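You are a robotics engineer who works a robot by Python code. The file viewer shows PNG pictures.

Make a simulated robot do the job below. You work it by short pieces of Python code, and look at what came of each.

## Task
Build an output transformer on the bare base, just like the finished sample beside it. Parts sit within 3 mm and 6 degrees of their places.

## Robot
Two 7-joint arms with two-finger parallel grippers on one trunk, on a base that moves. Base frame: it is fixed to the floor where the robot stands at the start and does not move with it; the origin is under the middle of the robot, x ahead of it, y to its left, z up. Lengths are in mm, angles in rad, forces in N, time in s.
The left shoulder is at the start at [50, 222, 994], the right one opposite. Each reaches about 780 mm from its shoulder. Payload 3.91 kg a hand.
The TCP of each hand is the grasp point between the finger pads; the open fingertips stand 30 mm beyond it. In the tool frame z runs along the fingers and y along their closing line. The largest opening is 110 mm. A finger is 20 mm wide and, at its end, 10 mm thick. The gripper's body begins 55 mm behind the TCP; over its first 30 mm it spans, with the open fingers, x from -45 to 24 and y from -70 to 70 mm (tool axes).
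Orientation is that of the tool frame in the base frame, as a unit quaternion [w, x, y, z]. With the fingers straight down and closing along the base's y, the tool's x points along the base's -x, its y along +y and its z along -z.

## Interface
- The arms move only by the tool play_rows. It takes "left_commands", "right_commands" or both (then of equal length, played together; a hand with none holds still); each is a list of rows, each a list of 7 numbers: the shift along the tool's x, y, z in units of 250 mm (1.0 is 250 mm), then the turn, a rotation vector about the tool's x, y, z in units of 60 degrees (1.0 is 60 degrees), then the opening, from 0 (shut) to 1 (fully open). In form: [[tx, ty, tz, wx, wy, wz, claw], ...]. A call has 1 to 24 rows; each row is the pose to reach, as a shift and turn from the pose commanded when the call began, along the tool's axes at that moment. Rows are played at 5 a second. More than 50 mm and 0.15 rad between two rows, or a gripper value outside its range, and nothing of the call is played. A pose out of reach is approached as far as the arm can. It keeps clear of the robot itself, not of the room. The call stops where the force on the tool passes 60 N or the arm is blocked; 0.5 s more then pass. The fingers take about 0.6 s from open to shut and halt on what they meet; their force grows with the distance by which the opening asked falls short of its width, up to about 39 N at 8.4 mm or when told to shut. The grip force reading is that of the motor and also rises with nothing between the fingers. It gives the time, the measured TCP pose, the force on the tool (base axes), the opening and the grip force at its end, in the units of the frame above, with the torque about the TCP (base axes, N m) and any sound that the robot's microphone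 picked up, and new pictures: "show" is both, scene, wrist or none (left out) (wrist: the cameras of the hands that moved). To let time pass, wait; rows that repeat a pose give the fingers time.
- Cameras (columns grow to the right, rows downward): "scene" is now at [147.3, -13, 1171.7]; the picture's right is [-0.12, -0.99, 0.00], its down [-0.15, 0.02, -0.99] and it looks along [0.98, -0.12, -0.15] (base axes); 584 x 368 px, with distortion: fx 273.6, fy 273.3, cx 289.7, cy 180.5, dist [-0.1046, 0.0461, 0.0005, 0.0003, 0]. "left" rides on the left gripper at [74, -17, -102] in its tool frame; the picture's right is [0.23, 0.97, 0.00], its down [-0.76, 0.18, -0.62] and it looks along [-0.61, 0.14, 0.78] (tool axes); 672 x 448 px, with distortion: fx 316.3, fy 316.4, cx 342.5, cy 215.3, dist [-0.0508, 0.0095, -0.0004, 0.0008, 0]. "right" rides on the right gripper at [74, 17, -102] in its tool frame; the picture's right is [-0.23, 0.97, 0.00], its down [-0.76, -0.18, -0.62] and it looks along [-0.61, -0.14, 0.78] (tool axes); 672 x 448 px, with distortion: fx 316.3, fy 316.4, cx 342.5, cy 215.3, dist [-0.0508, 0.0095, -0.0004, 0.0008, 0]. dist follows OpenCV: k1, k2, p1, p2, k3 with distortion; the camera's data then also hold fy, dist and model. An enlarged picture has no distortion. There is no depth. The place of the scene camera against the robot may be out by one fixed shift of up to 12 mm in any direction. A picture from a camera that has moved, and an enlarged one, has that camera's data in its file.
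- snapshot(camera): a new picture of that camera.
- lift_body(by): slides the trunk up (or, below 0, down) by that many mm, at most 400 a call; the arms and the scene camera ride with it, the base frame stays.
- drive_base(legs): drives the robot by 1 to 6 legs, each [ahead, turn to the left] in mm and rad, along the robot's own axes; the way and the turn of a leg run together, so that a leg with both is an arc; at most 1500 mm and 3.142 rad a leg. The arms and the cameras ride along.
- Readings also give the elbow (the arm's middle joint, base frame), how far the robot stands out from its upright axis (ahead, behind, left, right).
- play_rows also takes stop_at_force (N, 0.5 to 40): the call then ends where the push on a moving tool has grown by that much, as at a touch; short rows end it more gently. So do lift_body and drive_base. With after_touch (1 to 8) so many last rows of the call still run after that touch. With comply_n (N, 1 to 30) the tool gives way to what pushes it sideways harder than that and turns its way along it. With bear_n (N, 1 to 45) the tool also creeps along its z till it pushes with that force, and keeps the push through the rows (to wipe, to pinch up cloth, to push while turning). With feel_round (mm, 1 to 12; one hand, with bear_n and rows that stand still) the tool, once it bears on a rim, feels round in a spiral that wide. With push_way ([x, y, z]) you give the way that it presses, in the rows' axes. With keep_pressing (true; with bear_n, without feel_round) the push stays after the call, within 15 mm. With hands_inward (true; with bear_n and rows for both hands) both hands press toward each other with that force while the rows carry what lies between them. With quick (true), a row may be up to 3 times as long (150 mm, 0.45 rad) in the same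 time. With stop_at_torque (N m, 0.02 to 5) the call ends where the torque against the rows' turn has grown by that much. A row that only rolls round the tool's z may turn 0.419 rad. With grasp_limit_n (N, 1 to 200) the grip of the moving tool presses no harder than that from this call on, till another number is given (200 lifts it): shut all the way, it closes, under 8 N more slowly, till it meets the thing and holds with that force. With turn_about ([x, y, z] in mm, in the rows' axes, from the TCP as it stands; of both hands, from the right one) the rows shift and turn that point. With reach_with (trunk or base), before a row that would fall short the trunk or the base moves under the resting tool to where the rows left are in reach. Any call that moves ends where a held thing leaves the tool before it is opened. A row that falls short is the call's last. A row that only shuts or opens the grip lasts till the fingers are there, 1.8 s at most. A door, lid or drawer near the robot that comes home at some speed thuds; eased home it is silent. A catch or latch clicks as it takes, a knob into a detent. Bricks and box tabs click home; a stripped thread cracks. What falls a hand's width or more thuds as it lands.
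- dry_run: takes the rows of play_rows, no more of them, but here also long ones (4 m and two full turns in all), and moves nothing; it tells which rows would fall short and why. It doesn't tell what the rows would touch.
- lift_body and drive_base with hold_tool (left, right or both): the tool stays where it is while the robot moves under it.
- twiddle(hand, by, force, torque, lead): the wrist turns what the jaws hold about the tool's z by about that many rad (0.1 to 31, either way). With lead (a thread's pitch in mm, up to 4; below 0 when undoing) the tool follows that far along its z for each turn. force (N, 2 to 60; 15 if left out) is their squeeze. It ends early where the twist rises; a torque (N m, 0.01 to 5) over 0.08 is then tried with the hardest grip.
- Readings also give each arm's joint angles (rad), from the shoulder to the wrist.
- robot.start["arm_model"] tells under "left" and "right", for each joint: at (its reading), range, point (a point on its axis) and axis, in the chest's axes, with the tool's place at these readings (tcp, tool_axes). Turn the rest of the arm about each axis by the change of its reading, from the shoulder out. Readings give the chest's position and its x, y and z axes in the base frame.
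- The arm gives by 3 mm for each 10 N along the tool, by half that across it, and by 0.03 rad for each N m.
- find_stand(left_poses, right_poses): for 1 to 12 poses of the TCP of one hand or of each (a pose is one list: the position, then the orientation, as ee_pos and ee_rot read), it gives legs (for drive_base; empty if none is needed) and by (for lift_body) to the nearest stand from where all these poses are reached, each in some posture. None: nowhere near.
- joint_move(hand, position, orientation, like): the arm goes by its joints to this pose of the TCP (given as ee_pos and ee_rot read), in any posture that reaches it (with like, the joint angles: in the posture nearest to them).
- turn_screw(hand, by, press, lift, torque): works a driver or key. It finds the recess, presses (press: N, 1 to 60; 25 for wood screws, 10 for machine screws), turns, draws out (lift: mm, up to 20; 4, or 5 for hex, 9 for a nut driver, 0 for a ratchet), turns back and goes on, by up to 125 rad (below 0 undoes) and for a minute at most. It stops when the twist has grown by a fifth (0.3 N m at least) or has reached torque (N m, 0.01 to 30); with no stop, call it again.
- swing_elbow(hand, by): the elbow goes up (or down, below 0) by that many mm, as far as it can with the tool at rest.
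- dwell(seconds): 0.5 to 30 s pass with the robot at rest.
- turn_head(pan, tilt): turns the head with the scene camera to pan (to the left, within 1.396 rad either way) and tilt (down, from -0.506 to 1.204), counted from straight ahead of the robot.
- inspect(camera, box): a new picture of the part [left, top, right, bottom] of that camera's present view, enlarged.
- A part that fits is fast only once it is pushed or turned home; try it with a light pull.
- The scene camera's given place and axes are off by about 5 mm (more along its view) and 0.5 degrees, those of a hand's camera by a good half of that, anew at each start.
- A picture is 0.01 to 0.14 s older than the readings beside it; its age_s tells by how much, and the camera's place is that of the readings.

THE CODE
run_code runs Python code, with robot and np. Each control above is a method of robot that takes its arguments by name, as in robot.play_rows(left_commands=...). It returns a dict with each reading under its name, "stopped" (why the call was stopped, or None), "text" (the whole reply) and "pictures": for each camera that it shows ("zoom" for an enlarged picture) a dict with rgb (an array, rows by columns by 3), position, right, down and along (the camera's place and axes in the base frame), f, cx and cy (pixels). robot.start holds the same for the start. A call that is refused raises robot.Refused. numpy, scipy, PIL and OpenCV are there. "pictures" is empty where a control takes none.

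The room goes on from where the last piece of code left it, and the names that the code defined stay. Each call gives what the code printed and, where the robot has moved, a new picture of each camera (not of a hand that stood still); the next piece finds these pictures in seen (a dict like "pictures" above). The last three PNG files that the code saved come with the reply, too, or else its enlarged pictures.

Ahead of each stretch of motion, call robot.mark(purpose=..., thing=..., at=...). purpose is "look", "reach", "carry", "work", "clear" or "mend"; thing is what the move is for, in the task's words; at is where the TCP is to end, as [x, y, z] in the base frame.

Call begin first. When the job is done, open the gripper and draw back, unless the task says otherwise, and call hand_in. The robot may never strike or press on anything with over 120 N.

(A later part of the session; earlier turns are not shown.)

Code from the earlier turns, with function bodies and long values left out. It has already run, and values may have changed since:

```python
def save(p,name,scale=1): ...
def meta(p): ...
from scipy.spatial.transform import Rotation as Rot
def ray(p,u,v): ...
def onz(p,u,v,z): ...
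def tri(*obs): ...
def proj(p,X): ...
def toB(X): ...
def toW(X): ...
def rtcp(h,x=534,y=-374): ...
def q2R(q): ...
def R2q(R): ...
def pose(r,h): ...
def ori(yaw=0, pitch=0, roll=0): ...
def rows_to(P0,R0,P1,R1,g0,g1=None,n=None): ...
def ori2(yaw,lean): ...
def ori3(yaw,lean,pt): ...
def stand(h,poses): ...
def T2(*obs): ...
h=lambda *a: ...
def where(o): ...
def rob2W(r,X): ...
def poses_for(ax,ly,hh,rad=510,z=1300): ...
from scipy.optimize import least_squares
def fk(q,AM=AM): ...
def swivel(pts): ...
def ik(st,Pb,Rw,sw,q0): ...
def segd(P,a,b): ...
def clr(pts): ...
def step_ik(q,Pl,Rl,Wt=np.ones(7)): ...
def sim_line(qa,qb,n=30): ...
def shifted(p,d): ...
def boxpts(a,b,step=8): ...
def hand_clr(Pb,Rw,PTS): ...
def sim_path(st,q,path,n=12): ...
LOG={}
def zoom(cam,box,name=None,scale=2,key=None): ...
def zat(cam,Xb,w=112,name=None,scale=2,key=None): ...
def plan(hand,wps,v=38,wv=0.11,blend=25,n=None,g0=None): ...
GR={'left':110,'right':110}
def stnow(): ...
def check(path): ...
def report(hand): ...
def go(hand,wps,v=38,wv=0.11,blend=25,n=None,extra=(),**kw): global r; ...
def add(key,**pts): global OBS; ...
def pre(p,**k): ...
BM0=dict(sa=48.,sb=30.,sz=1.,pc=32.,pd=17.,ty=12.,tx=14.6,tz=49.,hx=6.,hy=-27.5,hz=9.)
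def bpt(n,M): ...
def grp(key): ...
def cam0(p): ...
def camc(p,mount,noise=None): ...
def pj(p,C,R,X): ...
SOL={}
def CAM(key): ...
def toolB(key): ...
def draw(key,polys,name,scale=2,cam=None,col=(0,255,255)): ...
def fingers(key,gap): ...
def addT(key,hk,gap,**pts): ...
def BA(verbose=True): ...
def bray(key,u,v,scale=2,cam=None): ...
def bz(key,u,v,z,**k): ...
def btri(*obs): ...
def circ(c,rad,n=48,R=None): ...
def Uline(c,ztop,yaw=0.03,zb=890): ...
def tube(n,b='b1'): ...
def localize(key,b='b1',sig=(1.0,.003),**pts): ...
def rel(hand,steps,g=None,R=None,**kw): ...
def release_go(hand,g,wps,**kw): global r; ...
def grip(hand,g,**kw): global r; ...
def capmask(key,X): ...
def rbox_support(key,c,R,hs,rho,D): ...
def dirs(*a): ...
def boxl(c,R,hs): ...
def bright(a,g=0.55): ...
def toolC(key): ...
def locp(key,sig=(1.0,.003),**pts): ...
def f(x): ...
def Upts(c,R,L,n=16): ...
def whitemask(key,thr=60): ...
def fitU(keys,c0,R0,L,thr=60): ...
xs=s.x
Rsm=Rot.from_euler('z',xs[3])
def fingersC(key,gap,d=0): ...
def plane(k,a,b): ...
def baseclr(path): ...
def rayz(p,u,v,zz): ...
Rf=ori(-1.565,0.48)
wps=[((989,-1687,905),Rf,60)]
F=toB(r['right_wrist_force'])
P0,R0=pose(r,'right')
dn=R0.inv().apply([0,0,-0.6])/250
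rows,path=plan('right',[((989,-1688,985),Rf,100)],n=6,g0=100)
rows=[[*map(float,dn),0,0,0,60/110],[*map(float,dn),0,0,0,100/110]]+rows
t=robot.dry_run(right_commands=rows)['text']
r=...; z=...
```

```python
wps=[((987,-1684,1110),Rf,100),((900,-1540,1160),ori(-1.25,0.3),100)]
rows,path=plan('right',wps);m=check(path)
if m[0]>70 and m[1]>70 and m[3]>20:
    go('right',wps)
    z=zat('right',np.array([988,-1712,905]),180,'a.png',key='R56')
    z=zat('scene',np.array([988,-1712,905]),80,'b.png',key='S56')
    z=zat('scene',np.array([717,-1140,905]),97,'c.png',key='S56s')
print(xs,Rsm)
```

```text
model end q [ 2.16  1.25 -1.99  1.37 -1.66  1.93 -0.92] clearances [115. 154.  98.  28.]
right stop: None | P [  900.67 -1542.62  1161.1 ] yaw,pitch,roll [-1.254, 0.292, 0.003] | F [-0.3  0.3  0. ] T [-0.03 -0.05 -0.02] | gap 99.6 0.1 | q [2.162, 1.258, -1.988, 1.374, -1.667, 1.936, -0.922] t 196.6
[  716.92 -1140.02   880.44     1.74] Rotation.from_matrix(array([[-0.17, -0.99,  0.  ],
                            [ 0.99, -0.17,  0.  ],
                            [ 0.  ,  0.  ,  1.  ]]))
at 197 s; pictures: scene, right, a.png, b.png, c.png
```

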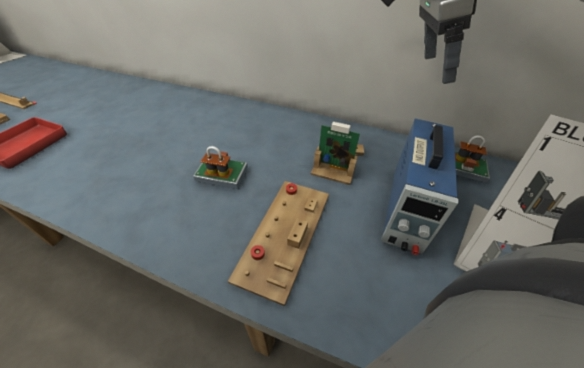

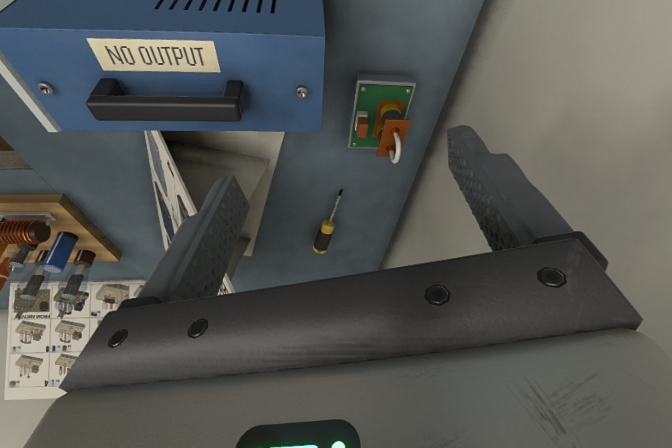

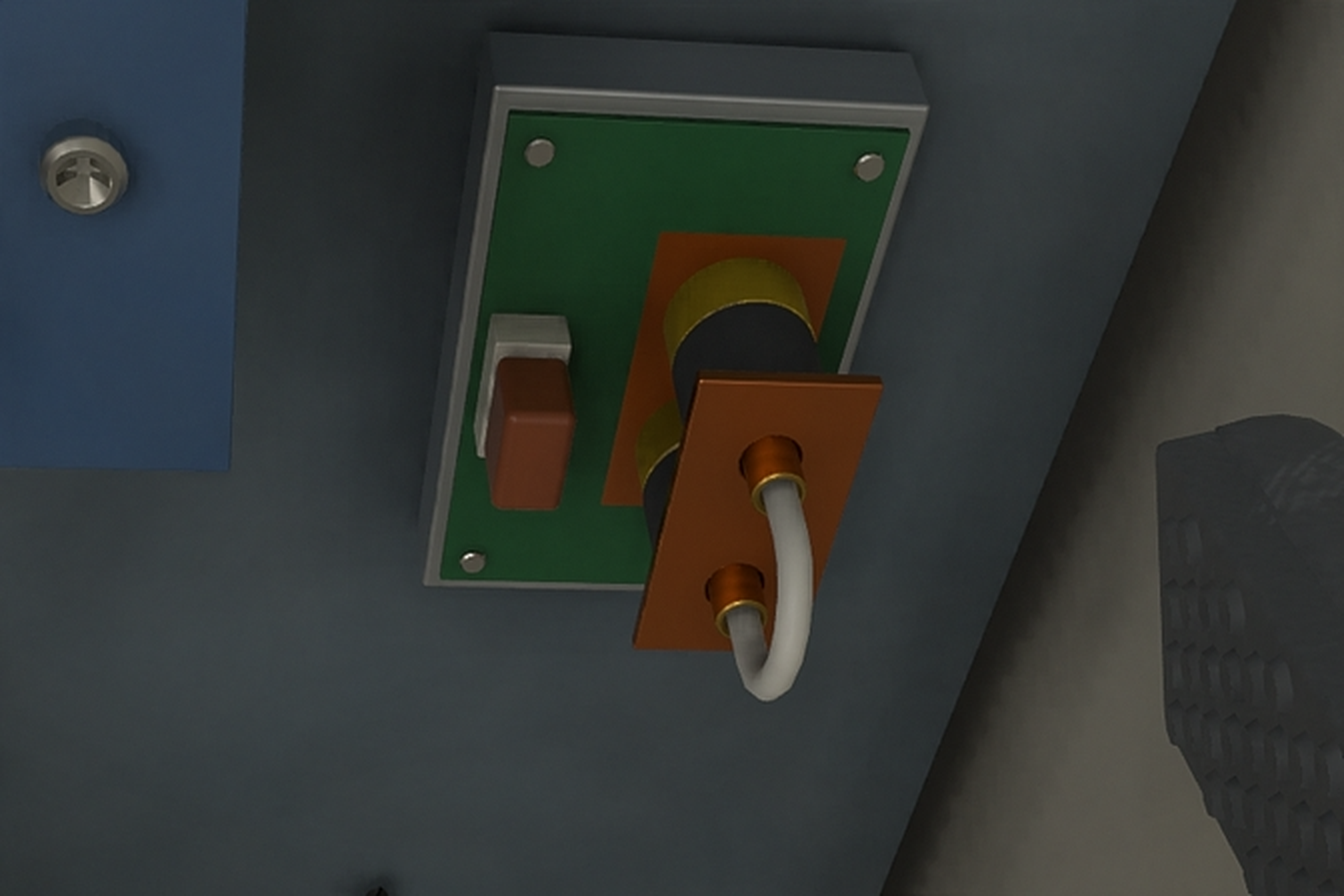

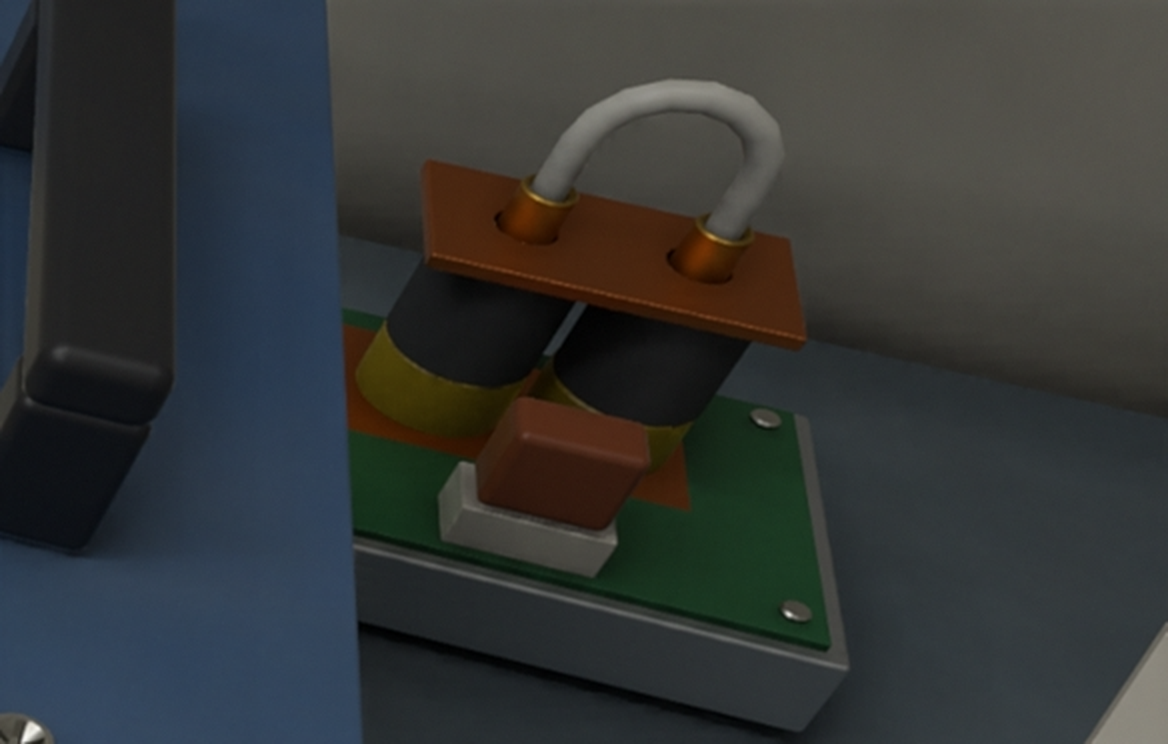

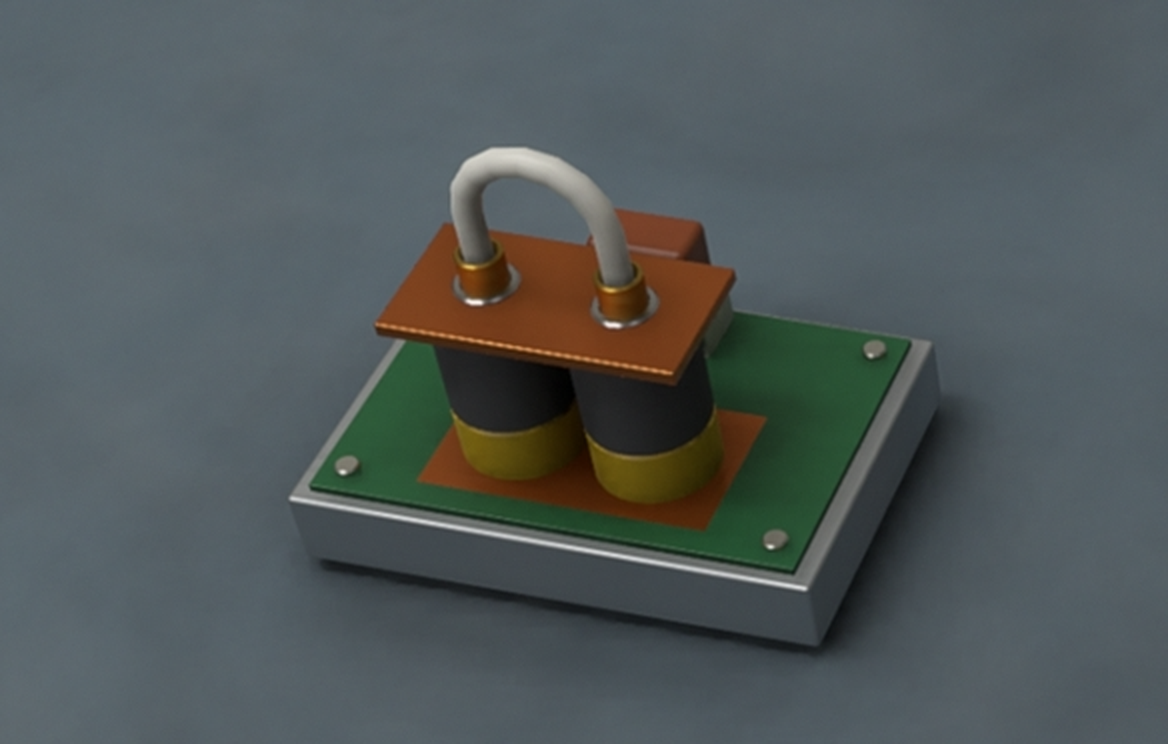

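```python
M=dict(zip(BM0,SOL['M'])); print({k:round(float(v),2) for k,v in M.items()})
print(list(LOG.keys()))
for n in ('sFL','sFR','sBL','sBR','pFL','pFR','pBL','pBR'): print(n,np.round(bpt(n,M),1))
```

```text
{'sa': 45.97, 'sb': 28.97, 'sz': 1.18, 'pc': 30.93, 'pd': 17.0, 'ty': 12.02, 'tx': 14.57, 'tz': 49.33, 'hx': 6.0, 'hy': -25.91, 'hz': 8.74}
['S13base', 'R13sample', 'R13parts', 'R13far', 'R13near', 'S13sample', 'S13far', 'S13near', 'L13sample', 'R14base', 'S14base', 'R15', 'S15base', 'R16', 'R17parts', 'R17', 'R18', 'S18', 'R18b', 'R18c', 'S18c', 'R18f1', 'R18f2', 'S18f', 'R19', 'S19', 'R19u', 'R20', 'R21', 'S21', 'R22', 'S22', 'R23', 'S23', 'S23b', 'R23pl', 'R23u', 'R23cap', 'R23g', 'R25', 'S25', 'R26', 'S26', 'R27', 'R28', 'S28', 'R29', 'R30', 'R31', 'S31', 'R32', 'R33', 'S33', 'S33b', 'R33u', 'R34', 'R35', 'S35', 'R35b', 'S35h', 'R35c', 'R36', 'S36', 'R36b', 'R37', 'S37', 'R37b', 'R38b', 'R39', 'S39s', 'S39', 'R40', 'R41', 'S41', 'R41b', 'R42', 'S42', 'R43', 'R44', 'S44', 'R45', 'R46', 'S46', 'R46b', 'R47', 'S47', 'S48', 'R49', 'S49', 'S49s', 'R50', 'S50', 'R51', 'R52', 'S52', 'R53', 'S53', 'R54', 'S54', 'R55', 'S55', 'R56', 'S56', 'S56s']
sFL [-46.  -29.    1.2]
sFR [ 46.  -29.    1.2]
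sBL [-46.   29.    1.2]
sBR [46.  29.   1.2]
pFL [-30.9  -5.    0. ]
pFR [30.9 -5.   0. ]
pBL [-30.9  29.    0. ]
pBR [30.9 29.   0. ]
at 197 s; pictures: none, as the robot has not moved
```

```python
def fitb(key,x0,pts):
    p=LOG[key];C,R=camc(p,SOL.get('m'+p['cam'],np.zeros(6)),None)
    X=np.array([bpt(n,M) for n in pts]);U=(np.array(list(pts.values()))-.5)/2
    def cam(x):
        Q=Rot.from_euler('ZYX',x[3:6]);return Q.inv().apply(C-x[:3]),Q.inv().as_matrix()@R
    s=least_squares(lambda x:np.r_[((pj(p,*cam(x),X)-U)/.5).ravel(),x[4:6]/.01],np.r_[x0,0,0],x_scale='jac')
    print(key,s.x.round(3),'res',np.abs(s.fun[:-2]).max().round(2)*.5);return cam(s.x)
x0=[988,-1712,880,-1.565]
cams={'R56':fitb('R56',x0,dict(sFL=(540,153),sBL=(869,167),sFR=(473,563),pFL=(661,233),pBL=(845,240),pFR=(602,504),tL=(778,495),tR=(741,620))),
'R55':fitb('R55',x0,dict(sFL=(278,91),sFR=(524,600),pFL=(523,153),pBL=(801,78),tL=(733,532))),
'S56':fitb('S56',x0,dict(sFR=(796,610),sBR=(766,417),pFR=(689,507),tL=(550,191),tR=(727,230))),
'S56s':fitb('S56s',xs,dict(sBR=(347,465),sBL=(776,539),sFL=(875,349),pBR=(417,481),pBL=(708,528),pFL=(767,417),tR=(479,256),tL=(620,278)))}
def tri2(*obs):
    A=np.zeros((3,3));b=np.zeros(3)
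    for k,u,v in obs:
        o,d=bray(k,u,v,cam=cams[k]);N=np.eye(3)-np.outer(d,d);A+=N;b+=N@o
    return np.linalg.solve(A,b).round(1)
print('build plate',tri2(('R56',702,378),('S56',431,259),('R55',554,401)),tri2(('R56',883,383),('S56',428,160),('R55',845,331)),tri2(('R56',636,649),('S56',805,341),('R55',672,713)),tri2(('S56',791,238),('R55',881,669)))
sp=[(375,326),(676,376),(735,269),(444,224)]
for zz in (40,41,42,43): 
    Q=np.array([bz('S56s',u,v,zz,cam=cams['S56s']) for u,v in sp]);print('sample plate z',zz,Q.mean(0).round(1),Q[:,:2].round(1).tolist())
th=np.linspace(0,np.pi,30);ph=np.linspace(0,2*np.pi,50)
polys=[np.c_[14.57*np.cos(th),12+0*th,60+14.57*np.sin(th)]]
for sx in(-1,1): polys.append(np.c_[sx*14.57+13.4*np.cos(ph),12+13.4*np.sin(ph),11+0*ph])
polys.append([[x,12+y,42] for x,y in[(-31,-17),(31,-17),(31,17),(-31,17),(-31,-17)]])
polys.append([[x,-26+y,25] for x,y in[(-11,-6),(11,-6),(11,6),(-11,6),(-11,-6)]])
draw('S56',polys,'a.png',cam=cams['S56']);draw('S56s',polys,'b.png',cam=cams['S56s']);draw('R56',polys,'c.png',cam=cams['R56'])
```

```text
R56 [  989.5  -1711.69   879.5     -1.57     0.       0.  ] res 0.65
R55 [  987.27 -1713.52   880.15    -1.57    -0.      -0.  ] res 0.25
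S56 [  989.22 -1713.94   878.56    -1.57     0.01     0.01] res 1.3
S56s [  717.54 -1140.16   879.78     1.75    -0.01    -0.  ] res 1.435
build plate [-31.   -3.8  40.1] [-31.   27.8  40.4] [30.6 -3.6 40.6] [30.5 27.7 40.9]
sample plate z 40 [ 0.8 10.8 40. ] [[31.7, 26.7], [-30.3, 26.8], [-30.0, -5.2], [31.7, -4.8]]
sample plate z 41 [ 0.1 11.9 41. ] [[31.0, 27.6], [-30.9, 27.8], [-30.5, -4.2], [31.0, -3.8]]
sample plate z 42 [-0.5 12.9 42. ] [[30.3, 28.6], [-31.5, 28.8], [-31.1, -3.1], [30.3, -2.7]]
sample plate z 43 [-1.1 13.9 43. ] [[29.6, 29.6], [-32.0, 29.7], [-31.7, -2.0], [29.6, -1.7]]
at 197 s; pictures: a.png, b.png, c.png
```

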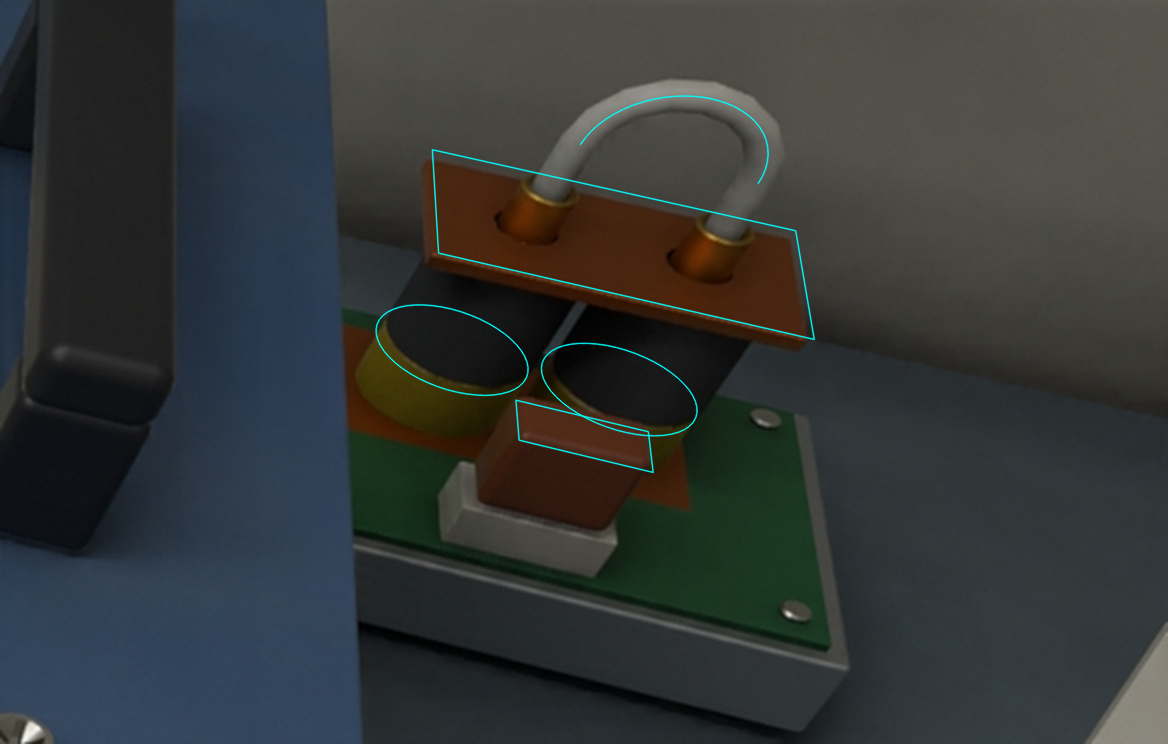

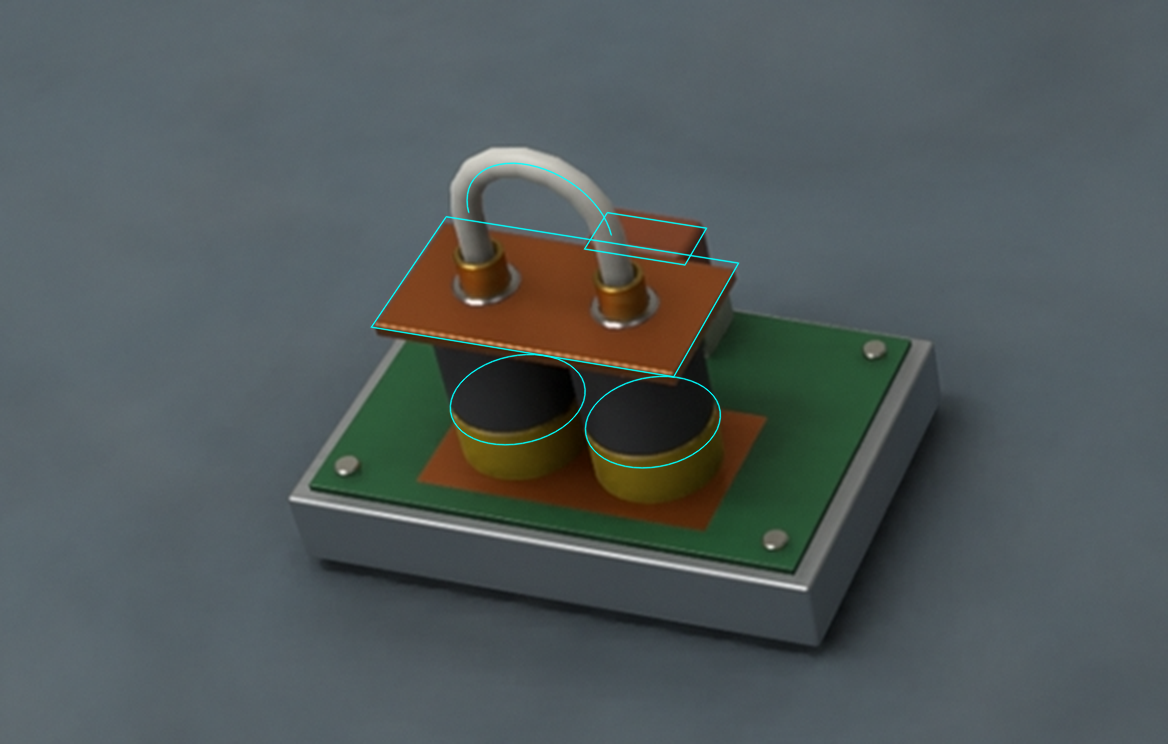

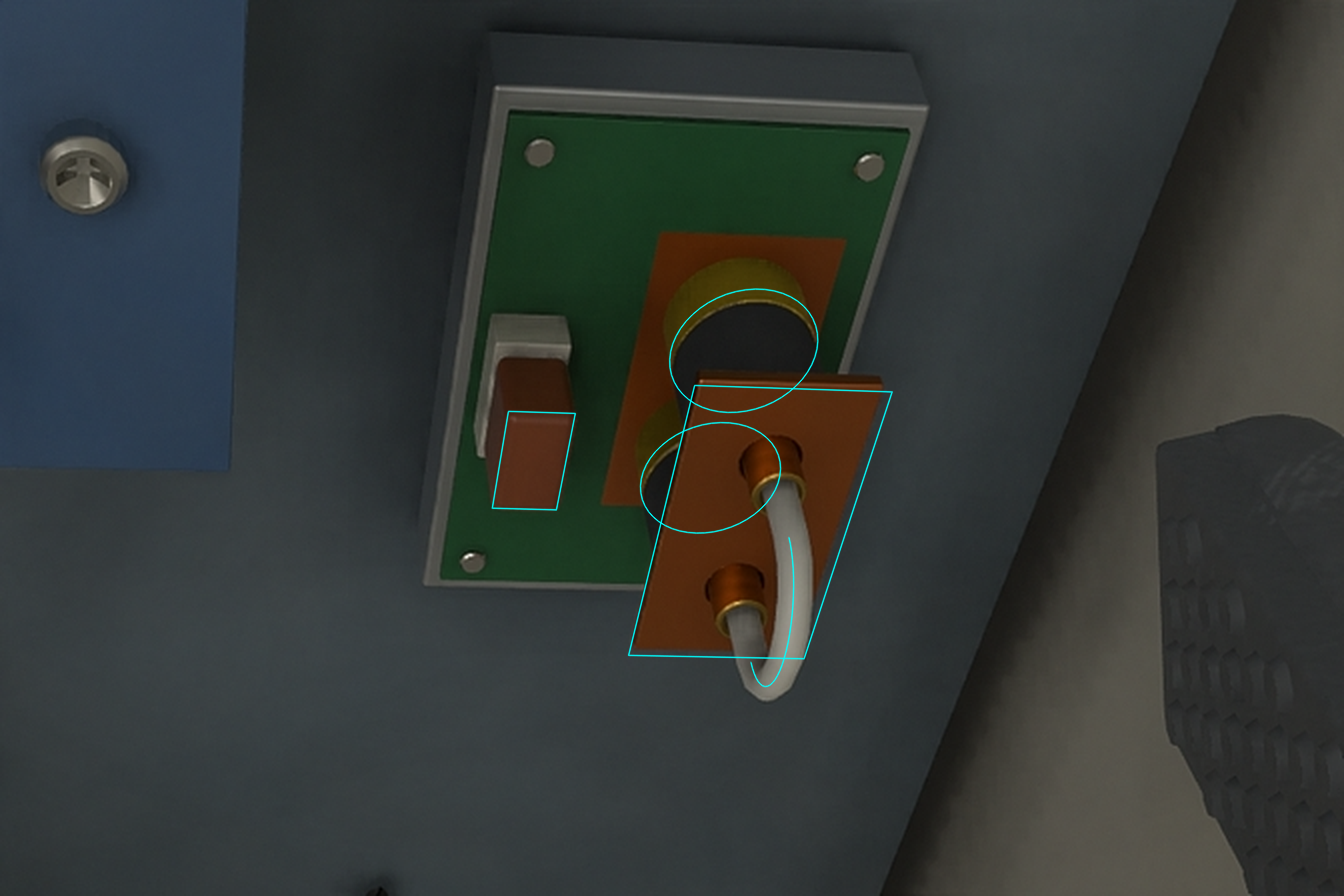

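Request:
hand_in()

```text
Handed in.
```

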